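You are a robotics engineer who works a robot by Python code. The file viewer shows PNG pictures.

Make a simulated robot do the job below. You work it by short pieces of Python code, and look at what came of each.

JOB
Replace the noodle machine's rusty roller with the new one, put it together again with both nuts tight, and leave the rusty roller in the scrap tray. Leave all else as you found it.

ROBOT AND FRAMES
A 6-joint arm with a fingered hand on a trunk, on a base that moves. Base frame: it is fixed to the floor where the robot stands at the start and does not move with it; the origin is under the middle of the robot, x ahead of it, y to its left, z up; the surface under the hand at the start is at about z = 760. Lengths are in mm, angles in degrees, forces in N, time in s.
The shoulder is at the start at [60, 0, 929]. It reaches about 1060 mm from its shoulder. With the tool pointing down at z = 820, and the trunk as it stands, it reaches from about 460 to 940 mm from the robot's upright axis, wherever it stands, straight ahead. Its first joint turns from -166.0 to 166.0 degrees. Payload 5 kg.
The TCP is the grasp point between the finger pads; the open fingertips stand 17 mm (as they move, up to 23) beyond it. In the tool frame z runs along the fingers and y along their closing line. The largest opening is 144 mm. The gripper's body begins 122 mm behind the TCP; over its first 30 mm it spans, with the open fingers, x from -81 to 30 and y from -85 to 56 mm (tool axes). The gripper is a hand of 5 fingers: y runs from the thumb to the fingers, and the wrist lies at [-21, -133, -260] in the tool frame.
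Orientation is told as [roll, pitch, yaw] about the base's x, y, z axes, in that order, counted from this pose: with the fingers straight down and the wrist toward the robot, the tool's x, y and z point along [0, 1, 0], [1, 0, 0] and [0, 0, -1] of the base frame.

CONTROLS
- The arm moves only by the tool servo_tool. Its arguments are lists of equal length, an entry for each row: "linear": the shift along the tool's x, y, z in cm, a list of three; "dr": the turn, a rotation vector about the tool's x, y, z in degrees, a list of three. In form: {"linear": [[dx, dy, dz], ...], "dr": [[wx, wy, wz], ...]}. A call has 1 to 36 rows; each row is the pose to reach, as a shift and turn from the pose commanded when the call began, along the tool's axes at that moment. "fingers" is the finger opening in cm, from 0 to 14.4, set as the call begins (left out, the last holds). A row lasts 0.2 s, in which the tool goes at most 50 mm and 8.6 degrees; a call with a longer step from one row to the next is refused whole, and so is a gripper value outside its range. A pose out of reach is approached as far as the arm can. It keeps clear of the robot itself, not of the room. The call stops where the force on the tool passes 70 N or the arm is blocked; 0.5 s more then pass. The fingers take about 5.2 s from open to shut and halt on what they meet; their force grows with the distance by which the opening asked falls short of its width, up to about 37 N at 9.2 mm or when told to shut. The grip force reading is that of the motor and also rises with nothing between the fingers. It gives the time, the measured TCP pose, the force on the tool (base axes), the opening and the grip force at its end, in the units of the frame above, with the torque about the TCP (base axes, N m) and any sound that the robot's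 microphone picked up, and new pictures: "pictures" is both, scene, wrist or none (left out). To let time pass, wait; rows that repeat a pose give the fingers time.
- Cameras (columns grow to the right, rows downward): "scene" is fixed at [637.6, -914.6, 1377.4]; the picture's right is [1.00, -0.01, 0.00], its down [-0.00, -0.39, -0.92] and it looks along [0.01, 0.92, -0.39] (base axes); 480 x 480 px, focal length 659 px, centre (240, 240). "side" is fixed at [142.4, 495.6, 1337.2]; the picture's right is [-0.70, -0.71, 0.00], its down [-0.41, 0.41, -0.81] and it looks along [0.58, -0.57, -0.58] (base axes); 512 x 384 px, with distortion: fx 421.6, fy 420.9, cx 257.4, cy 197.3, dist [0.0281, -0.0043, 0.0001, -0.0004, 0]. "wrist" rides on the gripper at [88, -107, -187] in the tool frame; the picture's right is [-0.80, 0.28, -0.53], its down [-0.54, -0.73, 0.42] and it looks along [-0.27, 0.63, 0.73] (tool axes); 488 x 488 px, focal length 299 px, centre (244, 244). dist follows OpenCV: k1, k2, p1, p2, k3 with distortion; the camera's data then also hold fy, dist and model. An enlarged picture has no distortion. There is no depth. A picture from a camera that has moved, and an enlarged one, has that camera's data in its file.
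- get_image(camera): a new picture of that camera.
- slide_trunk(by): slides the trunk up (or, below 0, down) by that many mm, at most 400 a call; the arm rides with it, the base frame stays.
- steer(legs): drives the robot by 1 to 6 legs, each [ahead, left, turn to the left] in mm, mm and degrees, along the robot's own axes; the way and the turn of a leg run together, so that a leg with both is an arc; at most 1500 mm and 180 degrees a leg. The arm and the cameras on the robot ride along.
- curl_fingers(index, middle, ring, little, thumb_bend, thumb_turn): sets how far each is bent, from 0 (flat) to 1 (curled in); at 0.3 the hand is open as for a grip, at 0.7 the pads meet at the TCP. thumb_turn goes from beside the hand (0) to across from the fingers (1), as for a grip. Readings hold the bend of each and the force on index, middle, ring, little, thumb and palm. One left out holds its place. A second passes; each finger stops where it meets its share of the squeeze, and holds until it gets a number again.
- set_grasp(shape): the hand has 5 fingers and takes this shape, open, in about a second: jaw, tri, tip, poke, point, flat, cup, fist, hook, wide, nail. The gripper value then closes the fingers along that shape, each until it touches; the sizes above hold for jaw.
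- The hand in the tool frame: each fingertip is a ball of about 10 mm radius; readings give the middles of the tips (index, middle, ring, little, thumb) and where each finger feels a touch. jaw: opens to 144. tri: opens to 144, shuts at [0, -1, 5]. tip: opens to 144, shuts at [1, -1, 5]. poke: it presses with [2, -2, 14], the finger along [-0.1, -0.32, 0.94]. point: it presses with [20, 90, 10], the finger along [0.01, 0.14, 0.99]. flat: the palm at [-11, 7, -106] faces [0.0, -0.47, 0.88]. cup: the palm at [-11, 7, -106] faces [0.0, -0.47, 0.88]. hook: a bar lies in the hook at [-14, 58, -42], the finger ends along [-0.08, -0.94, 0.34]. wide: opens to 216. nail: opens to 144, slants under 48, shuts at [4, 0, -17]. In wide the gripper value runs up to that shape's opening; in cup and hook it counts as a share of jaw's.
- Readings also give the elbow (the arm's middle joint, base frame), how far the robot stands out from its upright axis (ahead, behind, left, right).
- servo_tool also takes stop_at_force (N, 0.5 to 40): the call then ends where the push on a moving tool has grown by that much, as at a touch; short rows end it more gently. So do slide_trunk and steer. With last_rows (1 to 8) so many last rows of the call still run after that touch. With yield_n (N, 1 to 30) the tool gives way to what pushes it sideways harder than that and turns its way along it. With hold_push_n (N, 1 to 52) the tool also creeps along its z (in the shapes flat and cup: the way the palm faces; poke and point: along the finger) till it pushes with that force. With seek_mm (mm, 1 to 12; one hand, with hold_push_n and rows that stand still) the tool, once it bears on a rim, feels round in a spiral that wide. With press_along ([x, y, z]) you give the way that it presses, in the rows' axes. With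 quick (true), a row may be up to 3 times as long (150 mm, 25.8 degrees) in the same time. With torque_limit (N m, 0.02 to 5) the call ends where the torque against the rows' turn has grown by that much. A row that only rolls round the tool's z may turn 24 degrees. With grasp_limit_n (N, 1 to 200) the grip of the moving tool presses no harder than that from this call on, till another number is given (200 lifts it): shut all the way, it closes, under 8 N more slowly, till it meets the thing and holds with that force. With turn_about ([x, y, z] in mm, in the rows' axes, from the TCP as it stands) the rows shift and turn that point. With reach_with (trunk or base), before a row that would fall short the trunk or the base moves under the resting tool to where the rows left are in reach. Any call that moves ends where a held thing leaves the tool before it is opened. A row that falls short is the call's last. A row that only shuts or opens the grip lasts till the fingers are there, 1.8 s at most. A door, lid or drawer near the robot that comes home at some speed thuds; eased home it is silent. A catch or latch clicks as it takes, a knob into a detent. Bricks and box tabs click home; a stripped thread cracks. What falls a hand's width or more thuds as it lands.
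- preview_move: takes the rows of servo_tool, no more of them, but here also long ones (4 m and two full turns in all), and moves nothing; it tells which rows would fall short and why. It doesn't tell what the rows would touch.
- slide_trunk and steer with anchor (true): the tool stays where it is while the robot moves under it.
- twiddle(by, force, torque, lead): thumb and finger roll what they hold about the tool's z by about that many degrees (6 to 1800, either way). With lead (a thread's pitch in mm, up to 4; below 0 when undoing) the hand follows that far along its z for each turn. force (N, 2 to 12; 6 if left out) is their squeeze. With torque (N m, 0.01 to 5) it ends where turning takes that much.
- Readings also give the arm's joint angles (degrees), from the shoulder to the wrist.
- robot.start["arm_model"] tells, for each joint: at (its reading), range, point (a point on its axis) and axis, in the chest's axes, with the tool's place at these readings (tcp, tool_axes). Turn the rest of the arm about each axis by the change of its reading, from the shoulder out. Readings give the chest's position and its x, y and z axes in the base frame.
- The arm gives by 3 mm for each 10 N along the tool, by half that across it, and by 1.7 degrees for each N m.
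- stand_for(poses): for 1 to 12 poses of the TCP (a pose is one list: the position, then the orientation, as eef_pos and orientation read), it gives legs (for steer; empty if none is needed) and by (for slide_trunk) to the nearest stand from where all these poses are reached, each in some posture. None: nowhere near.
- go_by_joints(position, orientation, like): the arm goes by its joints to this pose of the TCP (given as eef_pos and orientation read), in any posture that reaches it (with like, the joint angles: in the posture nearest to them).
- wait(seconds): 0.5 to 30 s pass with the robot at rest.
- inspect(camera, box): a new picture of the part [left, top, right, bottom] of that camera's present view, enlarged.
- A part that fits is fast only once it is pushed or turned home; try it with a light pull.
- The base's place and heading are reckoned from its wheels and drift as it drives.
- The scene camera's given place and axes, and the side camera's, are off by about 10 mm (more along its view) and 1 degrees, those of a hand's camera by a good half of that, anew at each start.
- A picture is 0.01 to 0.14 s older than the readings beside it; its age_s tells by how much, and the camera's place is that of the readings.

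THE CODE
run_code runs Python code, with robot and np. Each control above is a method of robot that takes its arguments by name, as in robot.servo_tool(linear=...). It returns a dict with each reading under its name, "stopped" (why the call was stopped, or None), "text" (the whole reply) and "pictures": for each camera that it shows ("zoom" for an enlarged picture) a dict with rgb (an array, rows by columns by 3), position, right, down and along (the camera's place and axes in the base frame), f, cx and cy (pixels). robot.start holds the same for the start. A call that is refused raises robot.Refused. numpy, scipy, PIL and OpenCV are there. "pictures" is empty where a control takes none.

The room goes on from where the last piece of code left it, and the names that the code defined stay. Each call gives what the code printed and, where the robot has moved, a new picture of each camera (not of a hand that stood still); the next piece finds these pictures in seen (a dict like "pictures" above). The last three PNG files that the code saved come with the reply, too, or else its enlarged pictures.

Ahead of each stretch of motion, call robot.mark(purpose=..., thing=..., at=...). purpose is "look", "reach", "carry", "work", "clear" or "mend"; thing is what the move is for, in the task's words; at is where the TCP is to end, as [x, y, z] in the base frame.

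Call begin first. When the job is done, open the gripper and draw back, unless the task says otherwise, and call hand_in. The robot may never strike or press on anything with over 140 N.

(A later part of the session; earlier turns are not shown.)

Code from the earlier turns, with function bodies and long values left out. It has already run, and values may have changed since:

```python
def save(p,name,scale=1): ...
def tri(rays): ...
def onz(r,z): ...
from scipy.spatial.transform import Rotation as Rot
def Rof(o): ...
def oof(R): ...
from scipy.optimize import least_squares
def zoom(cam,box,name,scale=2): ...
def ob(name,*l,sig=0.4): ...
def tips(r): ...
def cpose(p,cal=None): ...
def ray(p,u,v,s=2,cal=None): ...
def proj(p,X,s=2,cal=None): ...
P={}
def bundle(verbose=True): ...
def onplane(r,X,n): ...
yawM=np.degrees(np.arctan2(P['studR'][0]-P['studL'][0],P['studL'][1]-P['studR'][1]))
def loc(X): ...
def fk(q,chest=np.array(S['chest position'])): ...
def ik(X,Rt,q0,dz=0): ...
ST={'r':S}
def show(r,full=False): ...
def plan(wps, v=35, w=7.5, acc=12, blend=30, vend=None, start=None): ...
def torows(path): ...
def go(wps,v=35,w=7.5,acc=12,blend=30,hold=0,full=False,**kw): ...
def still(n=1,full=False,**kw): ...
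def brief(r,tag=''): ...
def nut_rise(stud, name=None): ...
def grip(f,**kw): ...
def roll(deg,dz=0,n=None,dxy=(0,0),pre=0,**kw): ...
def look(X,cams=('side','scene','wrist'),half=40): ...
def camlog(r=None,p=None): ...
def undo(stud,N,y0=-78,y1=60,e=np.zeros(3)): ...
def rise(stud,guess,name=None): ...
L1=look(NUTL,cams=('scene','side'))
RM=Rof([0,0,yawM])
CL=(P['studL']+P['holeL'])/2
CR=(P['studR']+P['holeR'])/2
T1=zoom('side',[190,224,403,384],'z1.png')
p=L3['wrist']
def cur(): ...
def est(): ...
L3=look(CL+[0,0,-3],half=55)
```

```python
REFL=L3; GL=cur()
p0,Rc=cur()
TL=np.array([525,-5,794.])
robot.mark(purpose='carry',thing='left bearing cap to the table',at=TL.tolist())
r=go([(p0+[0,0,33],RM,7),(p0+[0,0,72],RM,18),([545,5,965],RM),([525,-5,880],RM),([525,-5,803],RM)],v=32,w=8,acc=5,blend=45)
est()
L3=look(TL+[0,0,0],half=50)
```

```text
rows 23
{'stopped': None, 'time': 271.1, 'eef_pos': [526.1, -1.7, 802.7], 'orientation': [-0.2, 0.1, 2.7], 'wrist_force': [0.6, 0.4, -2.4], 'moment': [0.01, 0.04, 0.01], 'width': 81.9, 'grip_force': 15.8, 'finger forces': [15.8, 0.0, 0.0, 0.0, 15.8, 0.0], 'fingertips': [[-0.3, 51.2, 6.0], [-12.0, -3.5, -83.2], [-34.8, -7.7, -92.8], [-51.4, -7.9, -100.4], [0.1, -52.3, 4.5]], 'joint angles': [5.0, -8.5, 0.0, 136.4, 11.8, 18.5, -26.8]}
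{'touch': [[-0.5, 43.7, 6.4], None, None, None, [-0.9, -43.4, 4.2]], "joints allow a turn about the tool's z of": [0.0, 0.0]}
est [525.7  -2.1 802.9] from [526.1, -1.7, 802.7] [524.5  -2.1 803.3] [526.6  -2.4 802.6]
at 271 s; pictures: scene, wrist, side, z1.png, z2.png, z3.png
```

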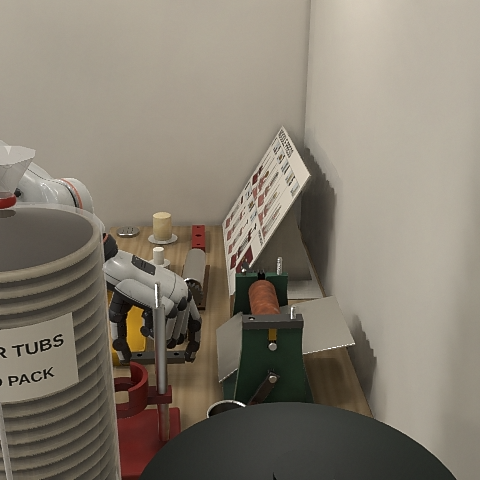

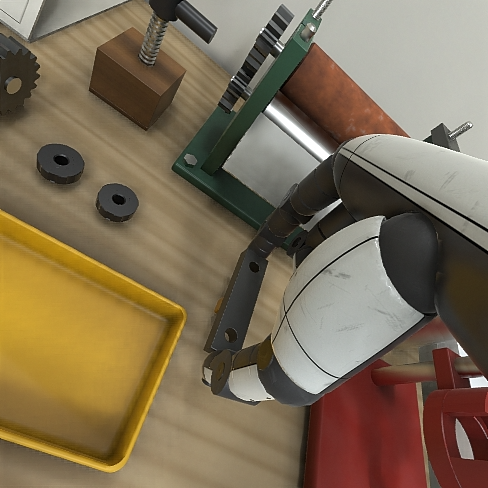

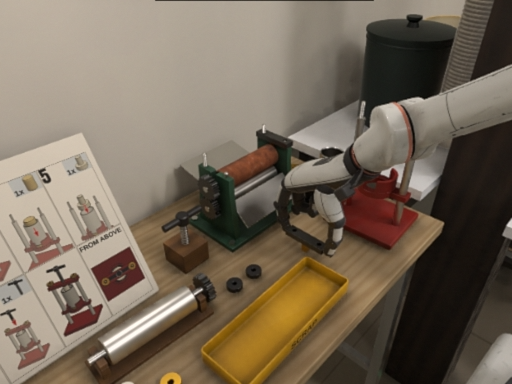

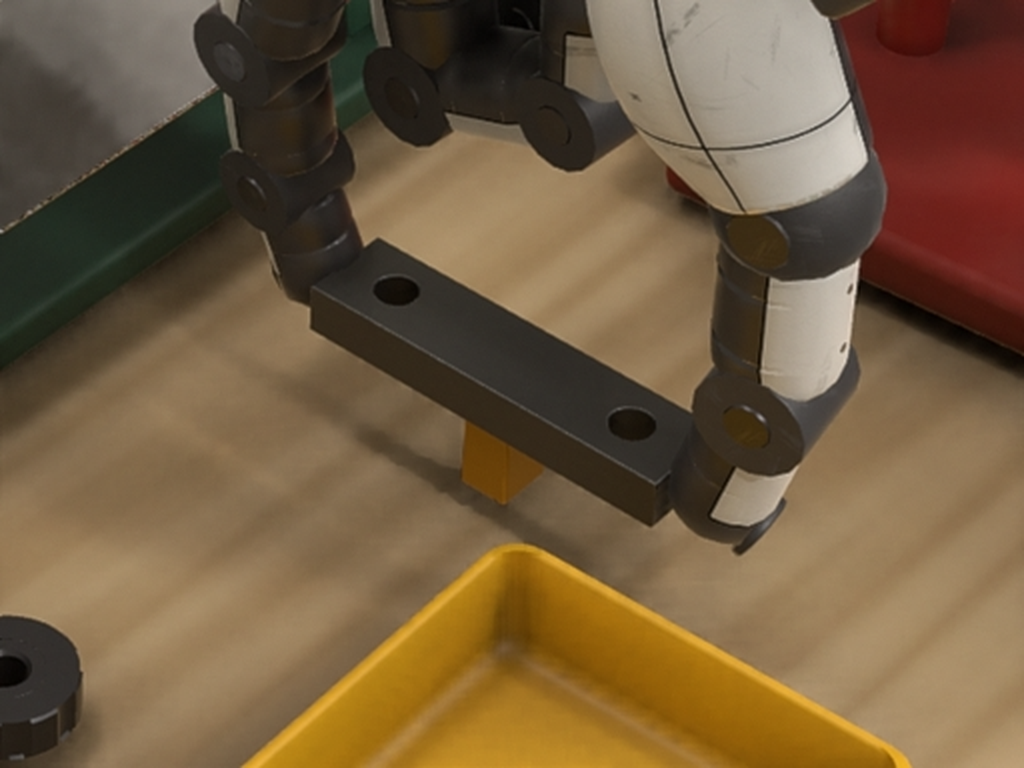

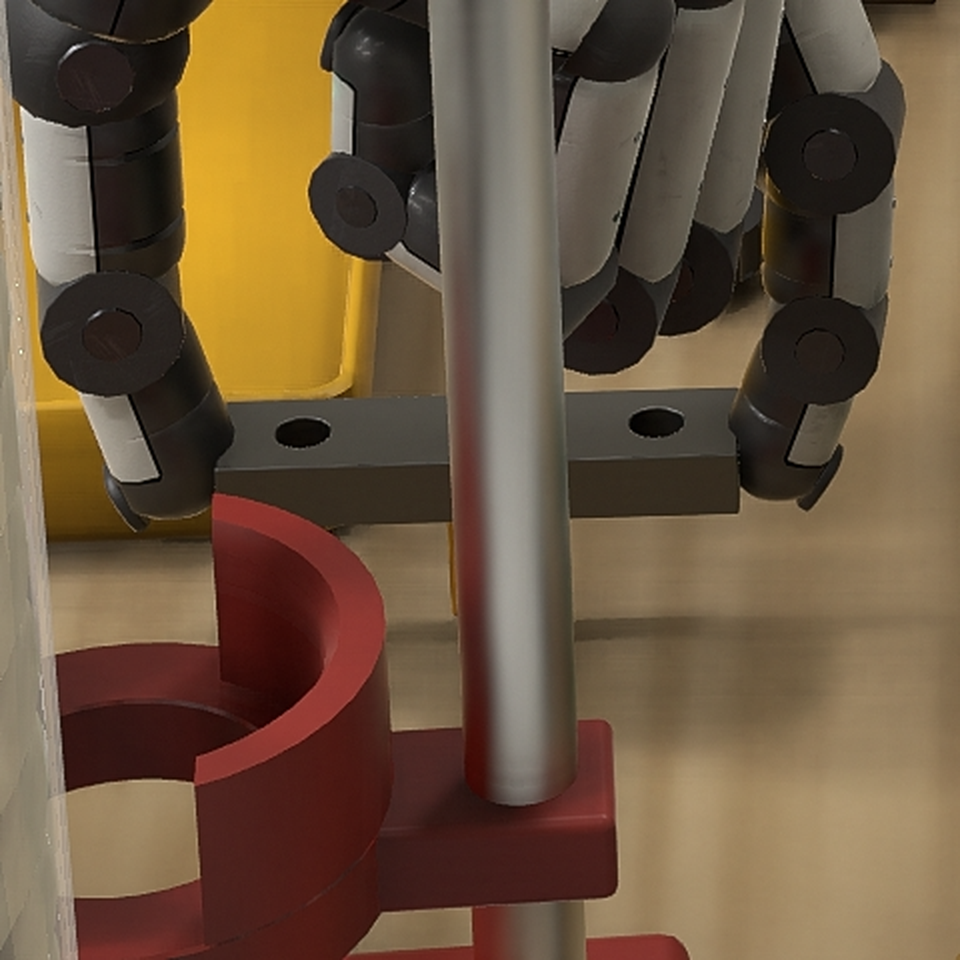

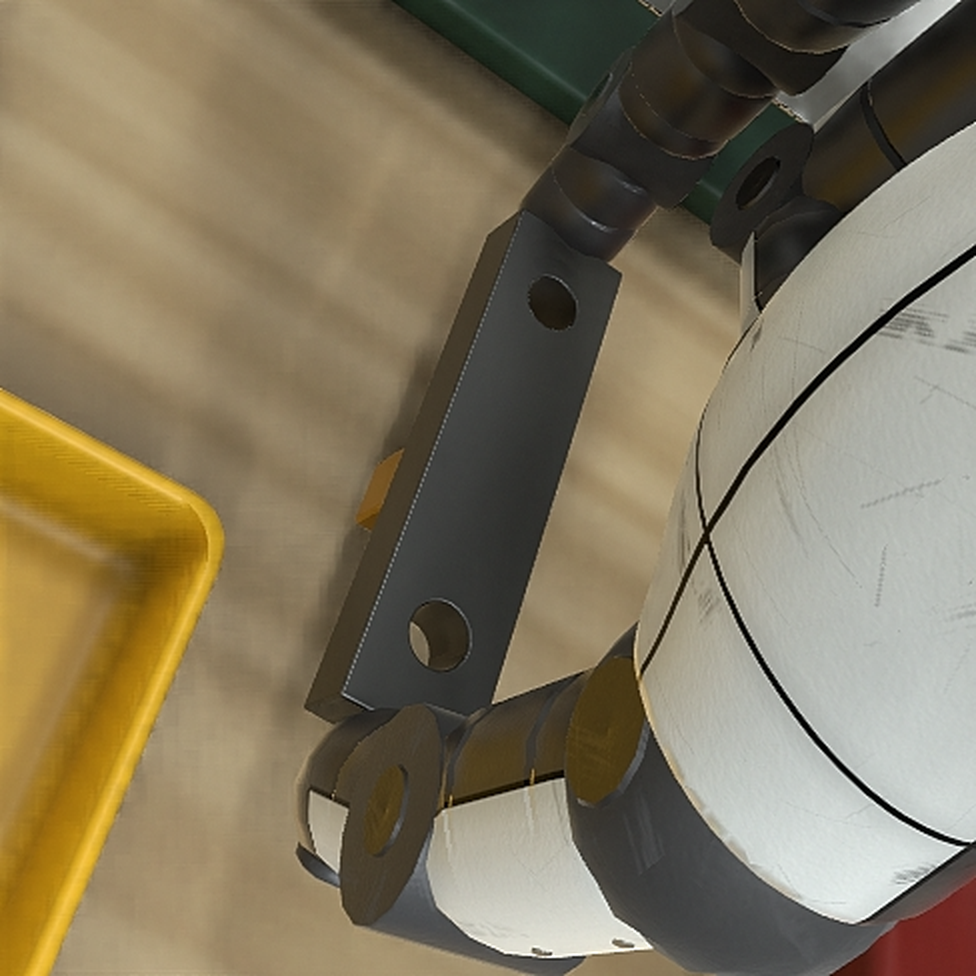

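```python
CM={'s':(30.1,0,0),'p':(-30.1,0,0)}
for a,sx in (('b',1),('f',-1)):
    for b,sy in (('l',1),('r',-1)):
        CM[a+b]=(43.6*sx,10.8*sy,0); CM[a+b+'b']=(43.6*sx,10.8*sy,-11.9); CM['t'+a+b]=(5.7*sx,7.5*sy,-33)
def fitcap(obs,X0):
    def f(x):
        R=Rot.from_euler('xyz',x[3:6],degrees=True).as_matrix(); r=[]
        for p,d in obs:
            for n,(u,v) in d.items():
                X=x[:3]+R@np.array(CM[n])+(x[6:9] if p['cam']=='wrist' else 0)
                o,dd=ray(p,u,v); r+=list(np.cross(X-o,dd)/(0.3 if n[0]!='t' else 0.6))
        return np.r_[r,x[6:9]/1.2]
    s=least_squares(f,np.r_[X0,0,0,yawM,0,0,0],loss='soft_l1')
    sd=np.sqrt(np.diag(np.linalg.inv(s.jac.T@s.jac)))
    print('cap',s.x[:3],'rpy',s.x[3:6],'wrist off',s.x[6:],'cost',round(s.cost,1),'sd',sd[:6])
    return s.x
x=fitcap([(L3['side'],dict(s=(397,290),p=(632,424),bl=(312,287),br=(379,238),fl=(657,485),flb=(653,527),blb=(311,328),tfl=(503,505),tbl=(462,480))),
(L3['scene'],dict(p=(303,433),s=(657,422),br=(740,455),brb=(739,512),fr=(218,468))),
(L3['wrist'],dict(s=(553,302),p=(440,635),fl=(342,694),flb=(304,707),bl=(523,210),blb=(487,237),br=(622,269),tfl=(356,522)))],TL)
print(tri([ray(L3['side'],503,505),ray(L3['wrist'],356,522)]))
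```

```text
cap [524.5  -2.6 803.5] rpy [-2.3 -0.2  3. ] wrist off [ 0.9  1.2 -0.1] cost 11.2 sd [0.1 0.2 0.1 0.6 0.2 0.2]
(array([518.6,   4.5, 771.5]), [0.5, 0.5])
at 271 s; pictures: none, as the robot has not moved
```

```python
def rotb(R,rx=0,ry=0,rz=0): return Rot.from_euler('xyz',[rx,ry,rz],degrees=True).as_matrix()@R
p0,Rc=cur()
r=go([(p0+[0,0,-6],rotb(Rc,1.7)),(p0+[0,0,-14],None)],v=1.6,acc=3,stop_at_force=2.2)
est()
if r['stopped']:
    TLs=cur()
    robot.mark(purpose='clear',thing='left bearing cap on the table',at=(cur()[0]+[0,0,50]).tolist())
    brief(grip(10.0),'open')
L3=look(TL+[0,0,0],half=50)
```

```text
rows 10
{'stopped': "stopped in row 8: the force on the tool changed by as much as was asked; the commanded pose now lies on the row's line, as far along as the tool got", 'time': 273.2, 'eef_pos': [525.8, -3.1, 794.3], 'orientation': [1.2, -0.5, 2.8], 'wrist_force': [1.2, 1.1, -0.5], 'moment': [-0.02, -0.01, 0.04], 'width': 81.8, 'grip_force': 16.0, 'finger forces': [16.3, 0.0, 0.0, 0.0, 15.8, 0.0], 'fingertips': [[-0.3, 51.2, 6.0], [-12.9, -3.2, -84.2], [-36.7, -5.5, -92.8], [-52.8, -8.4, -99.5], [-0.8, -52.2, 3.7]], 'joint angles': [6.5, -7.5, 0.0, 137.0, 22.5, 17.3, -37.0]}
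{'touch': [[0.2, 43.6, 5.5], None, None, None, [-0.5, -44.3, 4.1]], "joints allow a turn about the tool's z of": [0.0, 0.0], 'stopped in row 8': "the force on the tool changed by as much as was asked; the commanded pose now lies on the row's line, as far along as the tool got"}
est [526.5  -3.3 795. ] from [525.8, -3.1, 794.3] [526.   -3.6 795.9] [527.7  -3.2 794.8]
open None t 274.7 [528.2, -4.1, 793.8] [1.3, -0.5, 2.8] F [-0.6, -1.4, -0.3] M [-0.01, 0.01, 0.01] w 102.2 ff 0.1 0.0 {}
at 275 s; pictures: scene, wrist, side, z1.png, z2.png, z3.png
```

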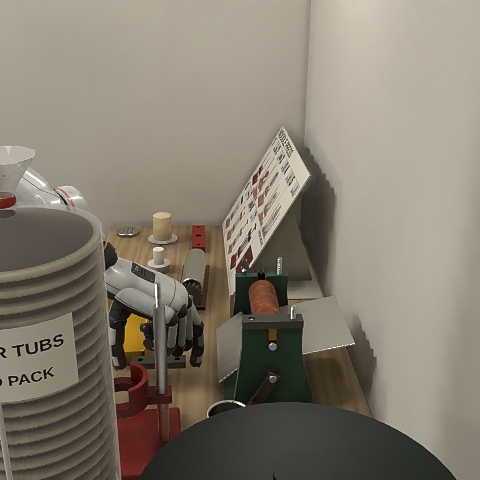

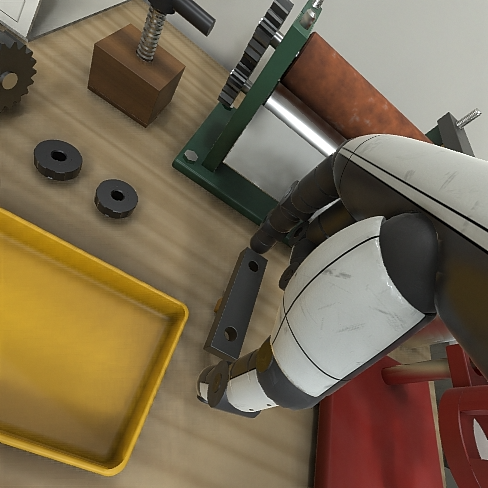

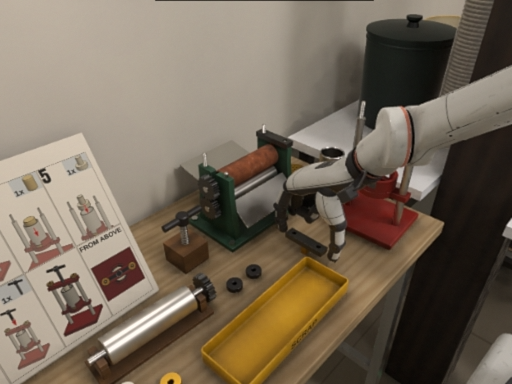

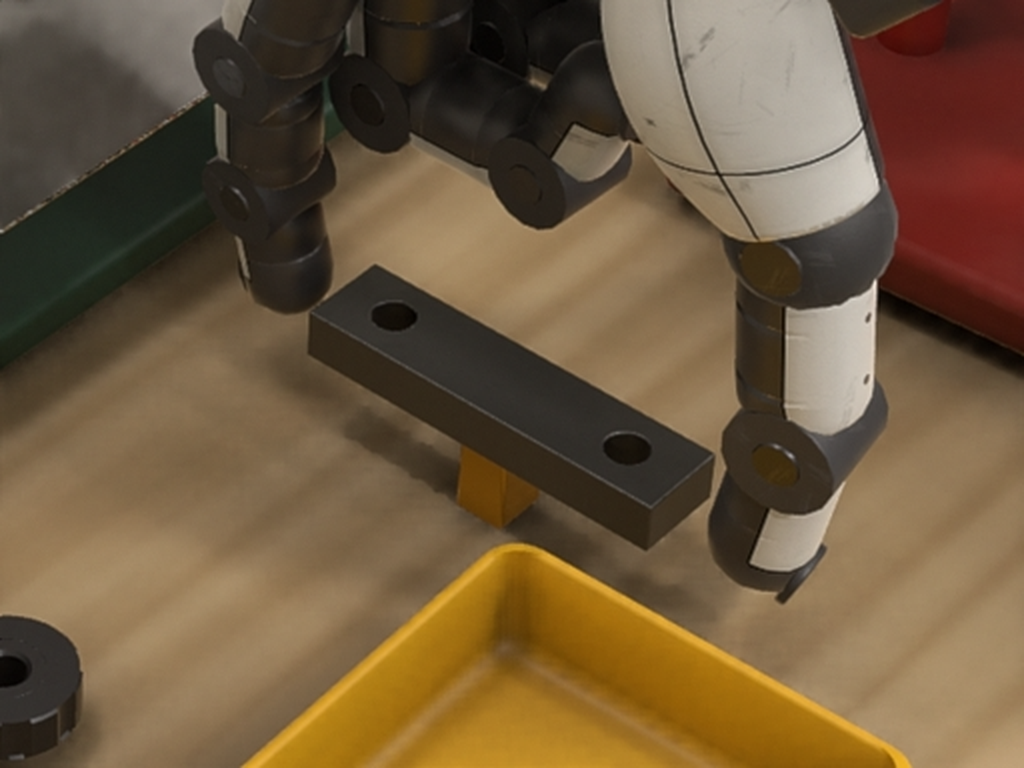

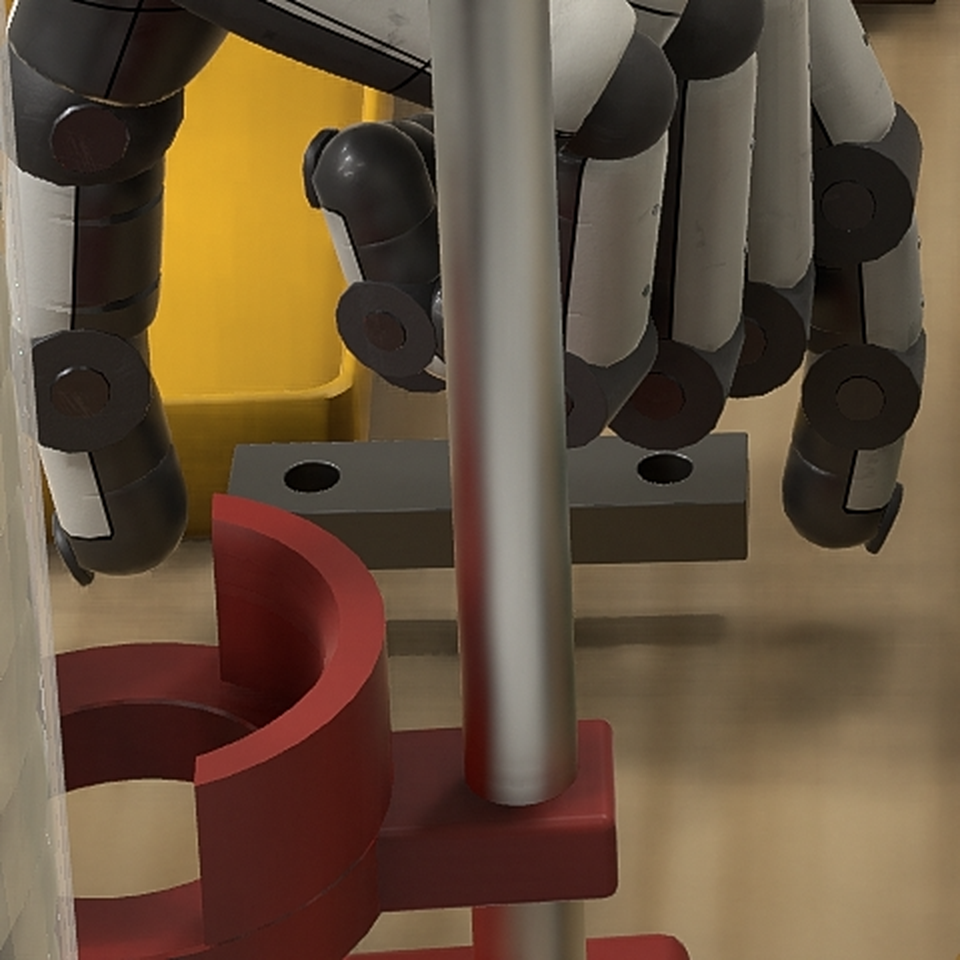

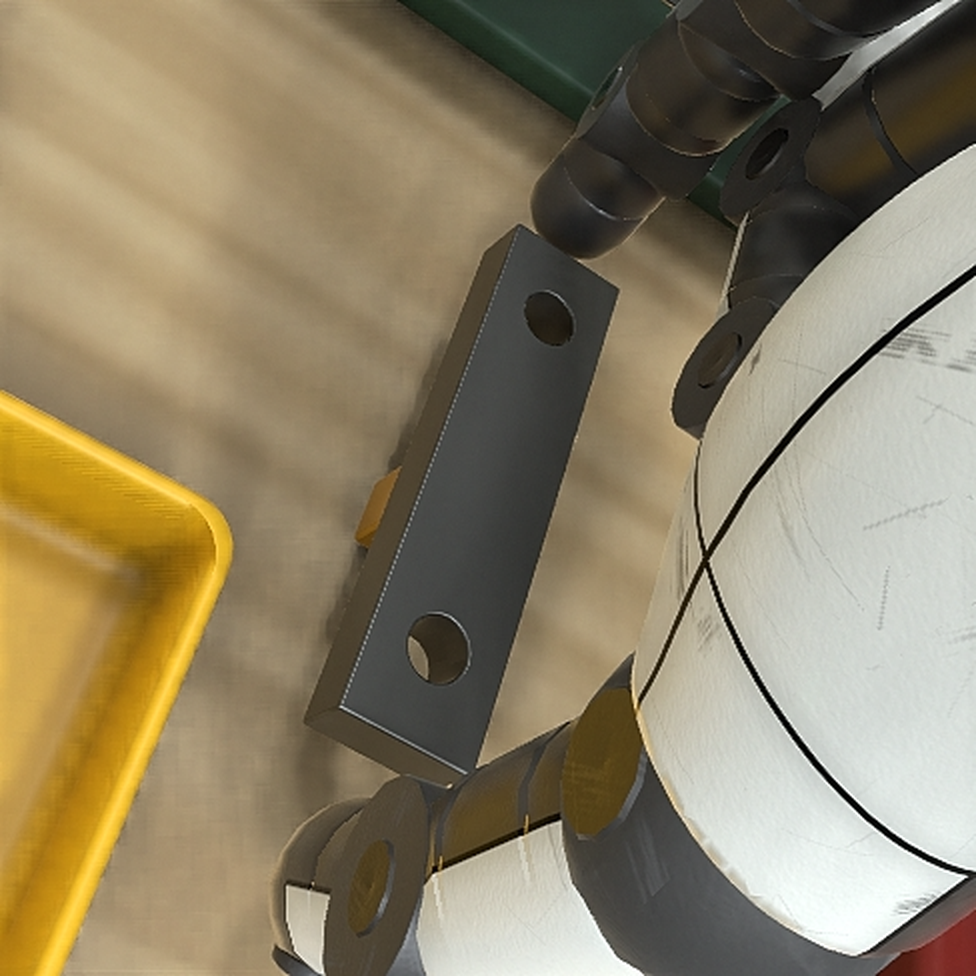

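```python
capL_t=fitcap([(L3['side'],dict(s=(394,315),p=(626,448),bl=(310,312),br=(375,264),fl=(651,507),flb=(646,550),blb=(308,353),fr=(714,455),tfl=(499,528),tbl=(457,503))),
(L3['scene'],dict(p=(312,476),s=(665,467),br=(749,500),brb=(747,558),fl=(234,445),bl=(747,434))),
(L3['wrist'],dict(s=(549,318),p=(438,649),fl=(341,707),flb=(303,720),bl=(520,224),blb=(484,252),br=(619,290),tfl=(355,540)))],TL)
p0,Rc=cur()
robot.mark(purpose='reach',thing='right bearing cap',at=CR.tolist())
r=go([(p0+[0,0,30],Rc,12),(p0+[0,0,110],RM),([590,-45,985],RM),(CR+[0,0,65],RM),(CR+[0.6,0,16],RM,12)],v=35,w=8,acc=7,blend=50,fingers=10.3)
est()
L3=look(CR+[0,0,8],half=52)
print(CR)
```

```text
cap [525.8  -3.7 795.4] rpy [-0.5  0.1  2.9] wrist off [ 1.8 -0.8  0.5] cost 14.0 sd [0.1 0.1 0.1 0.6 0.2 0.1]
rows 20
{'stopped': None, 'time': 279.4, 'eef_pos': [704.6, -94.3, 939.9], 'orientation': [0.6, 0.4, 2.7], 'wrist_force': [0.0, -0.2, -0.6], 'moment': [0.02, -0.03, 0.0], 'width': 104.3, 'grip_force': 0.0, 'finger forces': [0.0, 0.0, 0.0, 0.0, 0.0, 0.0], 'fingertips': [[-0.3, 60.4, 5.2], [-13.0, -4.8, -67.0], [-36.1, -10.1, -77.8], [-51.3, -11.7, -87.9], [-1.2, -61.1, 4.0]], 'joint angles': [13.5, 13.6, 0.0, 90.6, 2.6, 48.2, -36.9]}
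{"joints allow a turn about the tool's z of": [120.0, -90.0]}
est [705.1 -93.9 939.3] from [704.6, -94.3, 939.9] [704.6 -93.  940.3] [706.3 -94.5 937.6]
[704.2 -93.5 923.3]
at 279 s; pictures: scene, wrist, side, z1.png, z2.png, z3.png
```

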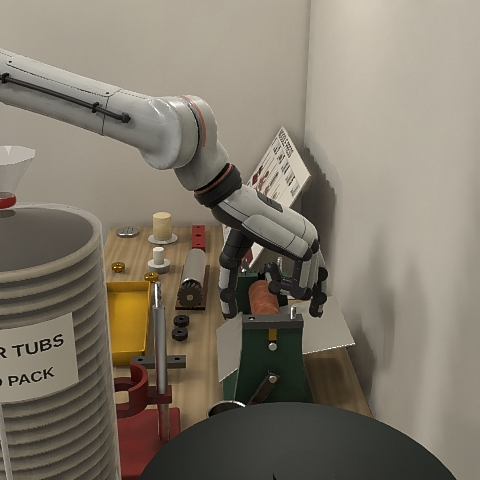

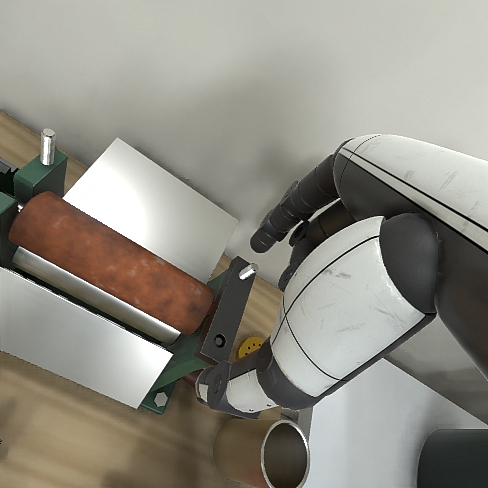

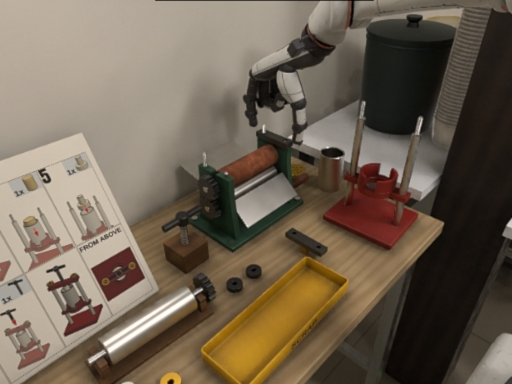

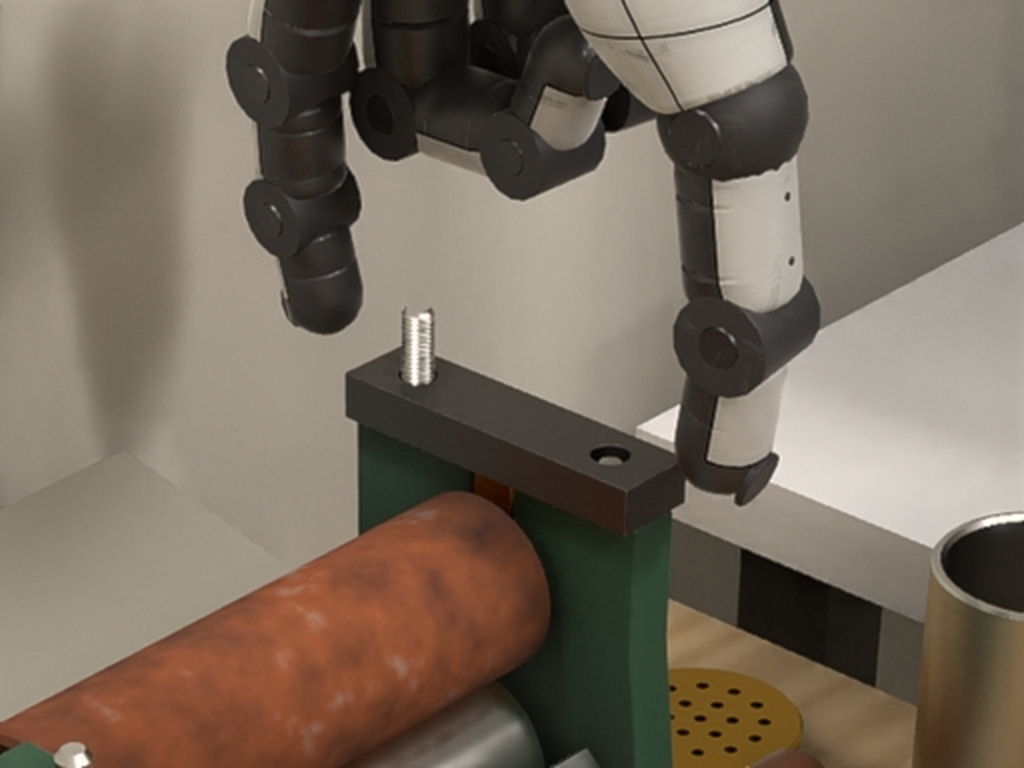

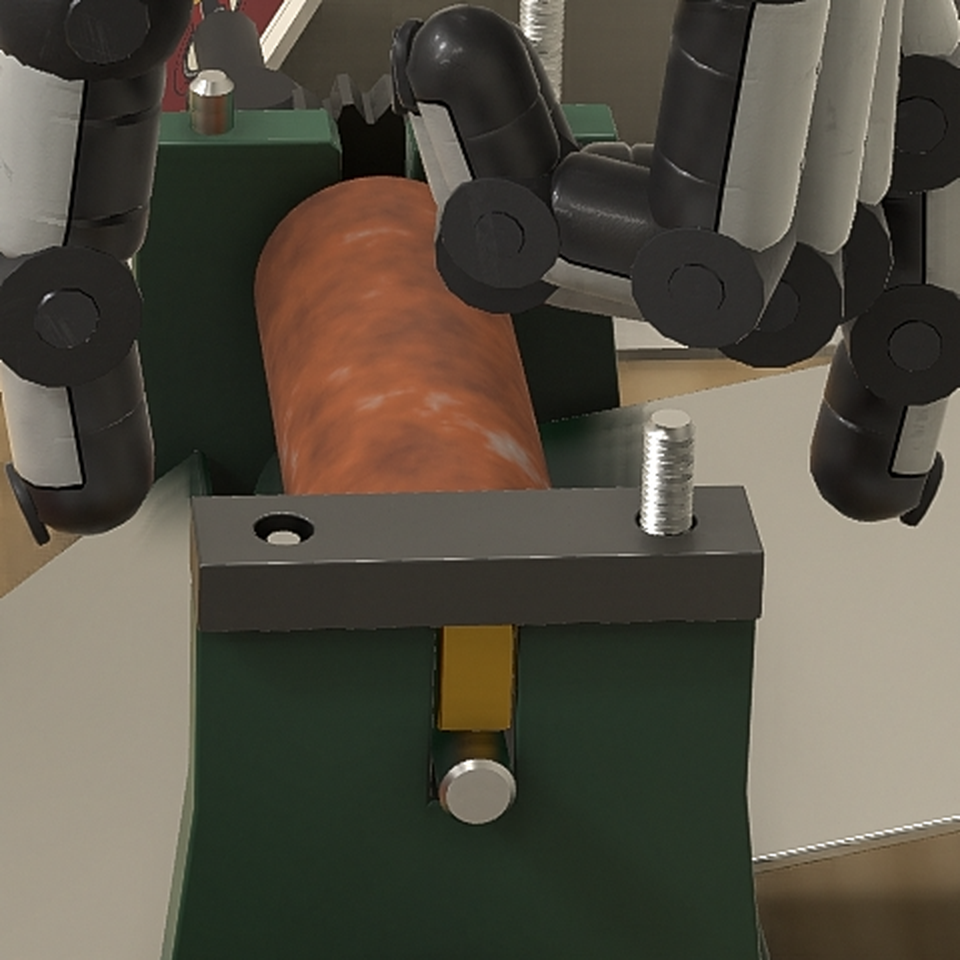

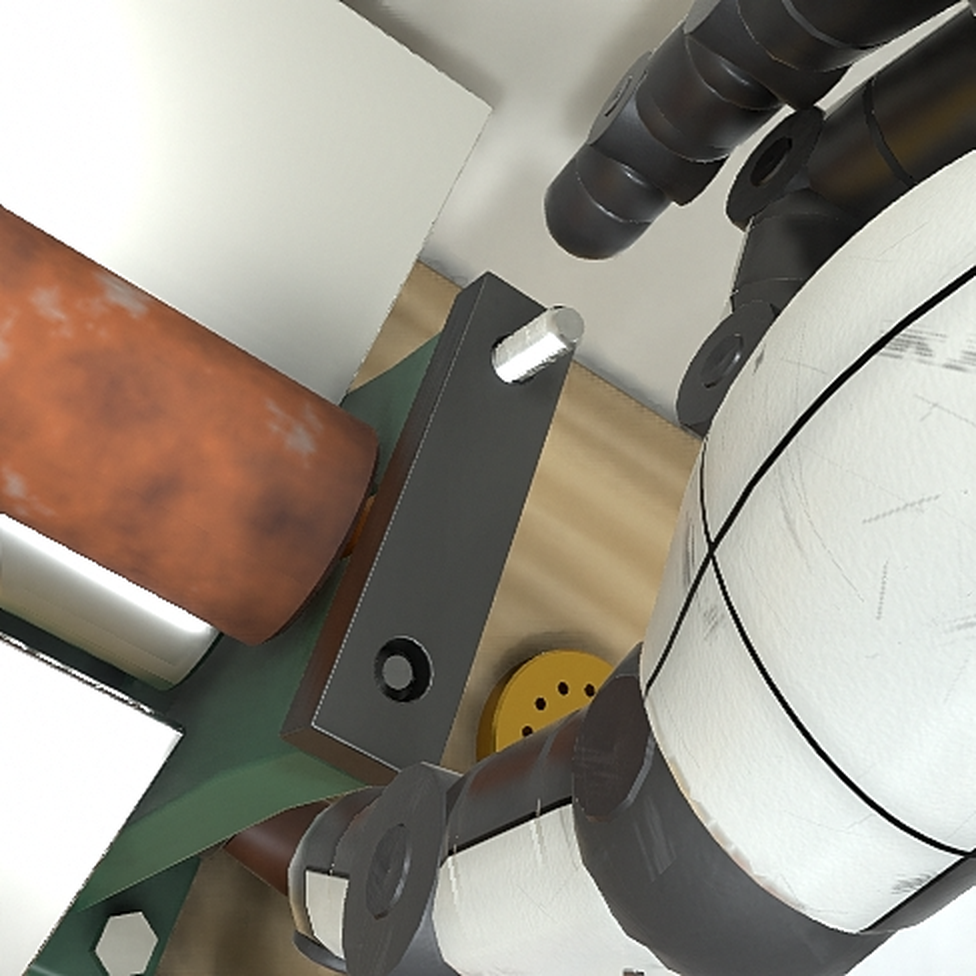

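```python
a=tri([ray(L3['side'],325,297),ray(L3['scene'],870,462)]); b=tri([ray(L3['side'],722,449),ray(L3['scene'],86,466)])
print(a,b)
mid=(a[0]+b[0])/2
p0,Rc=cur()
r=go([(p0+(CR+[0,0,-5]-mid),RM)],v=8,acc=5,fingers=9.8)
r=show(grip(7.5,grasp_limit_n=16))
est()
REFR=look(CR+[0,0,-3],half=52,cams=('scene','wrist'))
```

```text
(array([765.8, -91.4, 933.1]), [0.1, 0.1]) (array([643.2, -97.7, 935.7]), [0.1, 0.1])
rows 4
{'stopped': None, 'time': 280.6, 'eef_pos': [704.1, -93.1, 924.1], 'orientation': [-0.2, 0.1, 2.6], 'wrist_force': [-0.5, -0.3, -0.1], 'moment': [-0.02, 0.02, 0.01], 'width': 100.1, 'grip_force': 0.0, 'finger forces': [0.0, 0.0, 0.0, 0.0, 0.1, 0.0], 'fingertips': [[-0.3, 58.8, 6.4], [-13.0, -4.8, -67.0], [-36.0, -10.2, -79.6], [-51.9, -11.9, -87.4], [0.3, -60.8, 5.0]], 'joint angles': [13.3, 13.5, 0.0, 93.0, 3.6, 44.8, -36.6]}
{"joints allow a turn about the tool's z of": [130.0, -90.0]}
{'stopped': None, 'time': 281.7, 'eef_pos': [704.0, -93.0, 924.2], 'orientation': [0.0, 0.0, 2.7], 'wrist_force': [1.0, -0.1, -0.6], 'moment': [-0.01, 0.01, 0.05], 'width': 82.5, 'grip_force': 15.7, 'finger forces': [14.9, 0.1, 0.1, 0.1, 15.1, 0.1], 'fingertips': [[-0.2, 51.8, 5.2], [-12.6, -5.1, -74.6], [-34.9, -10.1, -85.5], [-50.6, -10.0, -93.7], [-0.4, -51.8, 4.2]], 'joint angles': [13.3, 13.5, 0.0, 93.0, 3.7, 44.8, -36.6]}
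{'mean force': [-0.08, -0.02, -0.18], 'touch': [[0.4, 44.0, 6.7], None, None, None, [-0.8, -43.7, 4.0]], "joints allow a turn about the tool's z of": [130.0, -90.0]}
est [704.2 -92.9 924.3] from [704.0, -93.0, 924.2] [703.7 -93.1 925. ] [704.9 -92.6 923.8]
at 282 s; pictures: scene, wrist, side, z1.png, z2.png
```

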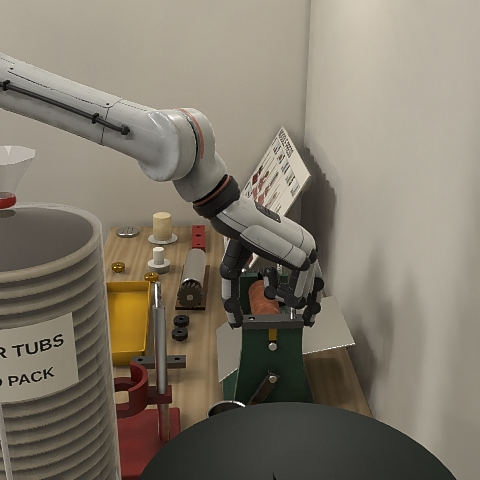

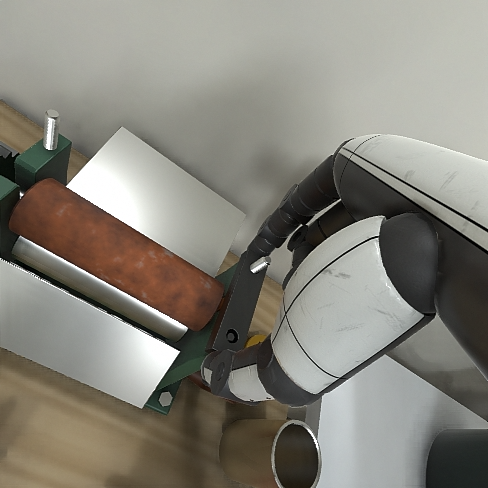

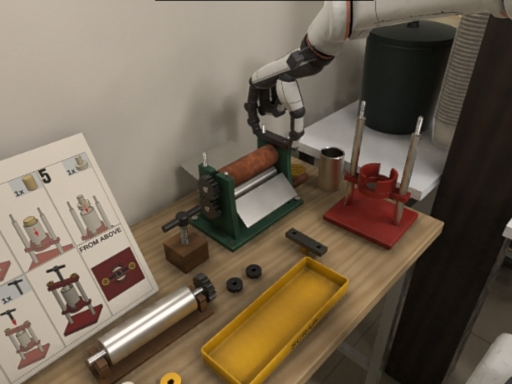

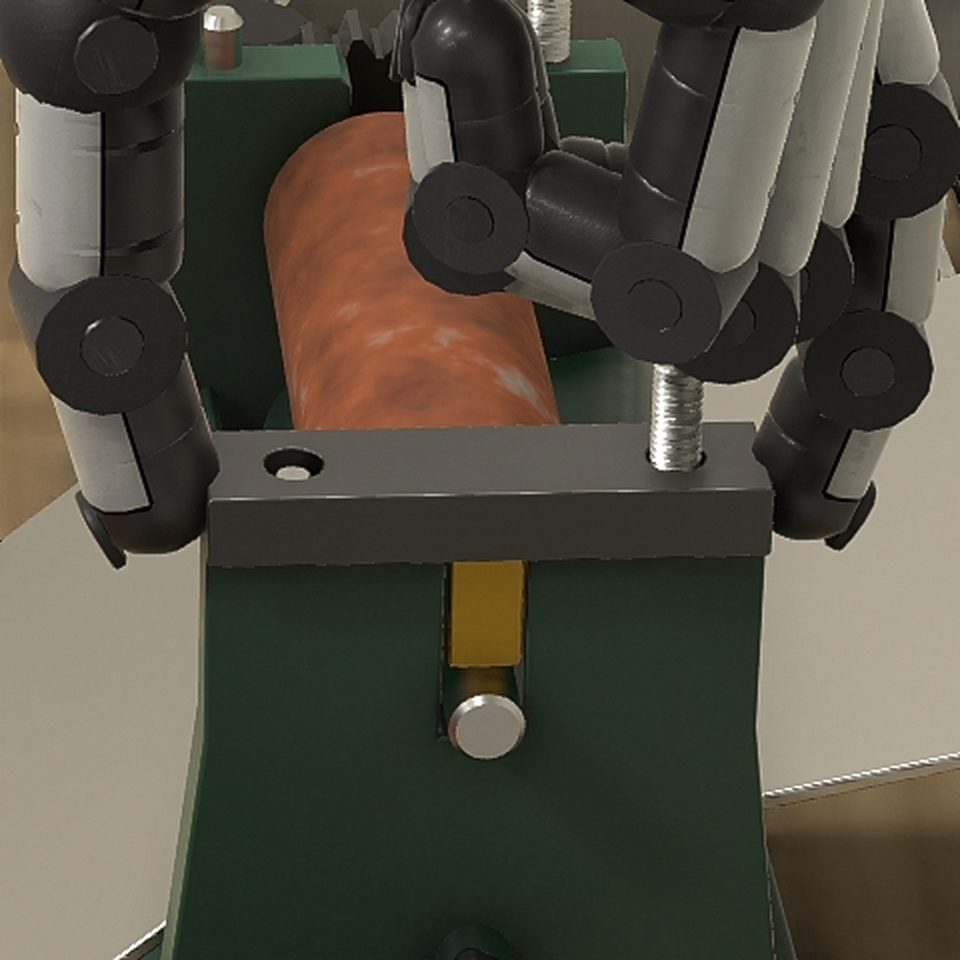

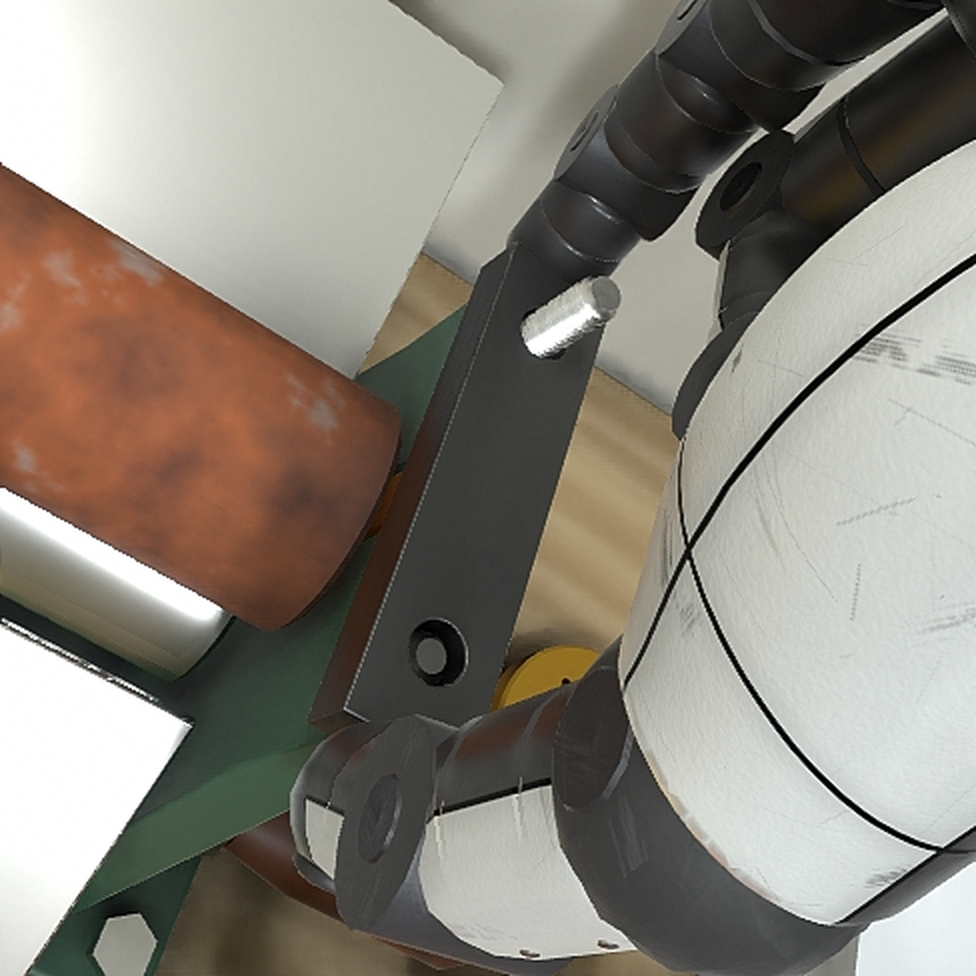

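```python
GR=cur()
p0,Rc=cur()
TR=np.array([527,-46,796.])
robot.mark(purpose='carry',thing='right bearing cap to the table',at=TR.tolist())
r=go([(p0+[0,0,33],RM,7),(p0+[0,0,72],RM,18),([600,-48,985],RM),([530,-46,930],RM),([527,-46,870],RM),([527,-46,804],RM)],v=32,w=8,acc=5,blend=45)
est()
L3=look(TR+[0,0,0],half=50)
```

```text
rows 23
{'stopped': None, 'time': 287.6, 'eef_pos': [527.0, -46.5, 801.3], 'orientation': [-0.2, 0.0, 2.5], 'wrist_force': [0.0, -0.3, -0.8], 'moment': [-0.03, 0.01, 0.0], 'width': 82.2, 'grip_force': 16.4, 'finger forces': [15.3, 0.1, 0.0, 0.0, 15.1, 0.1], 'fingertips': [[-0.2, 51.8, 5.2], [-12.5, -3.4, -82.9], [-36.1, -7.2, -92.2], [-52.2, -7.2, -100.0], [-0.4, -51.8, 4.2]], 'joint angles': [12.5, -7.0, 0.0, 135.1, 24.6, 20.8, -46.0]}
{'touch': [[-0.1, 44.0, 5.9], None, None, None, [0.0, -43.7, 4.0]], "joints allow a turn about the tool's z of": [0.0, 0.0]}
est [527.4 -47.6 801.2] from [527.0, -46.5, 801.3] [527.4 -48.1 801.8] [527.6 -48.2 800.5]
at 288 s; pictures: scene, wrist, side, z1.png, z2.png, z3.png
```

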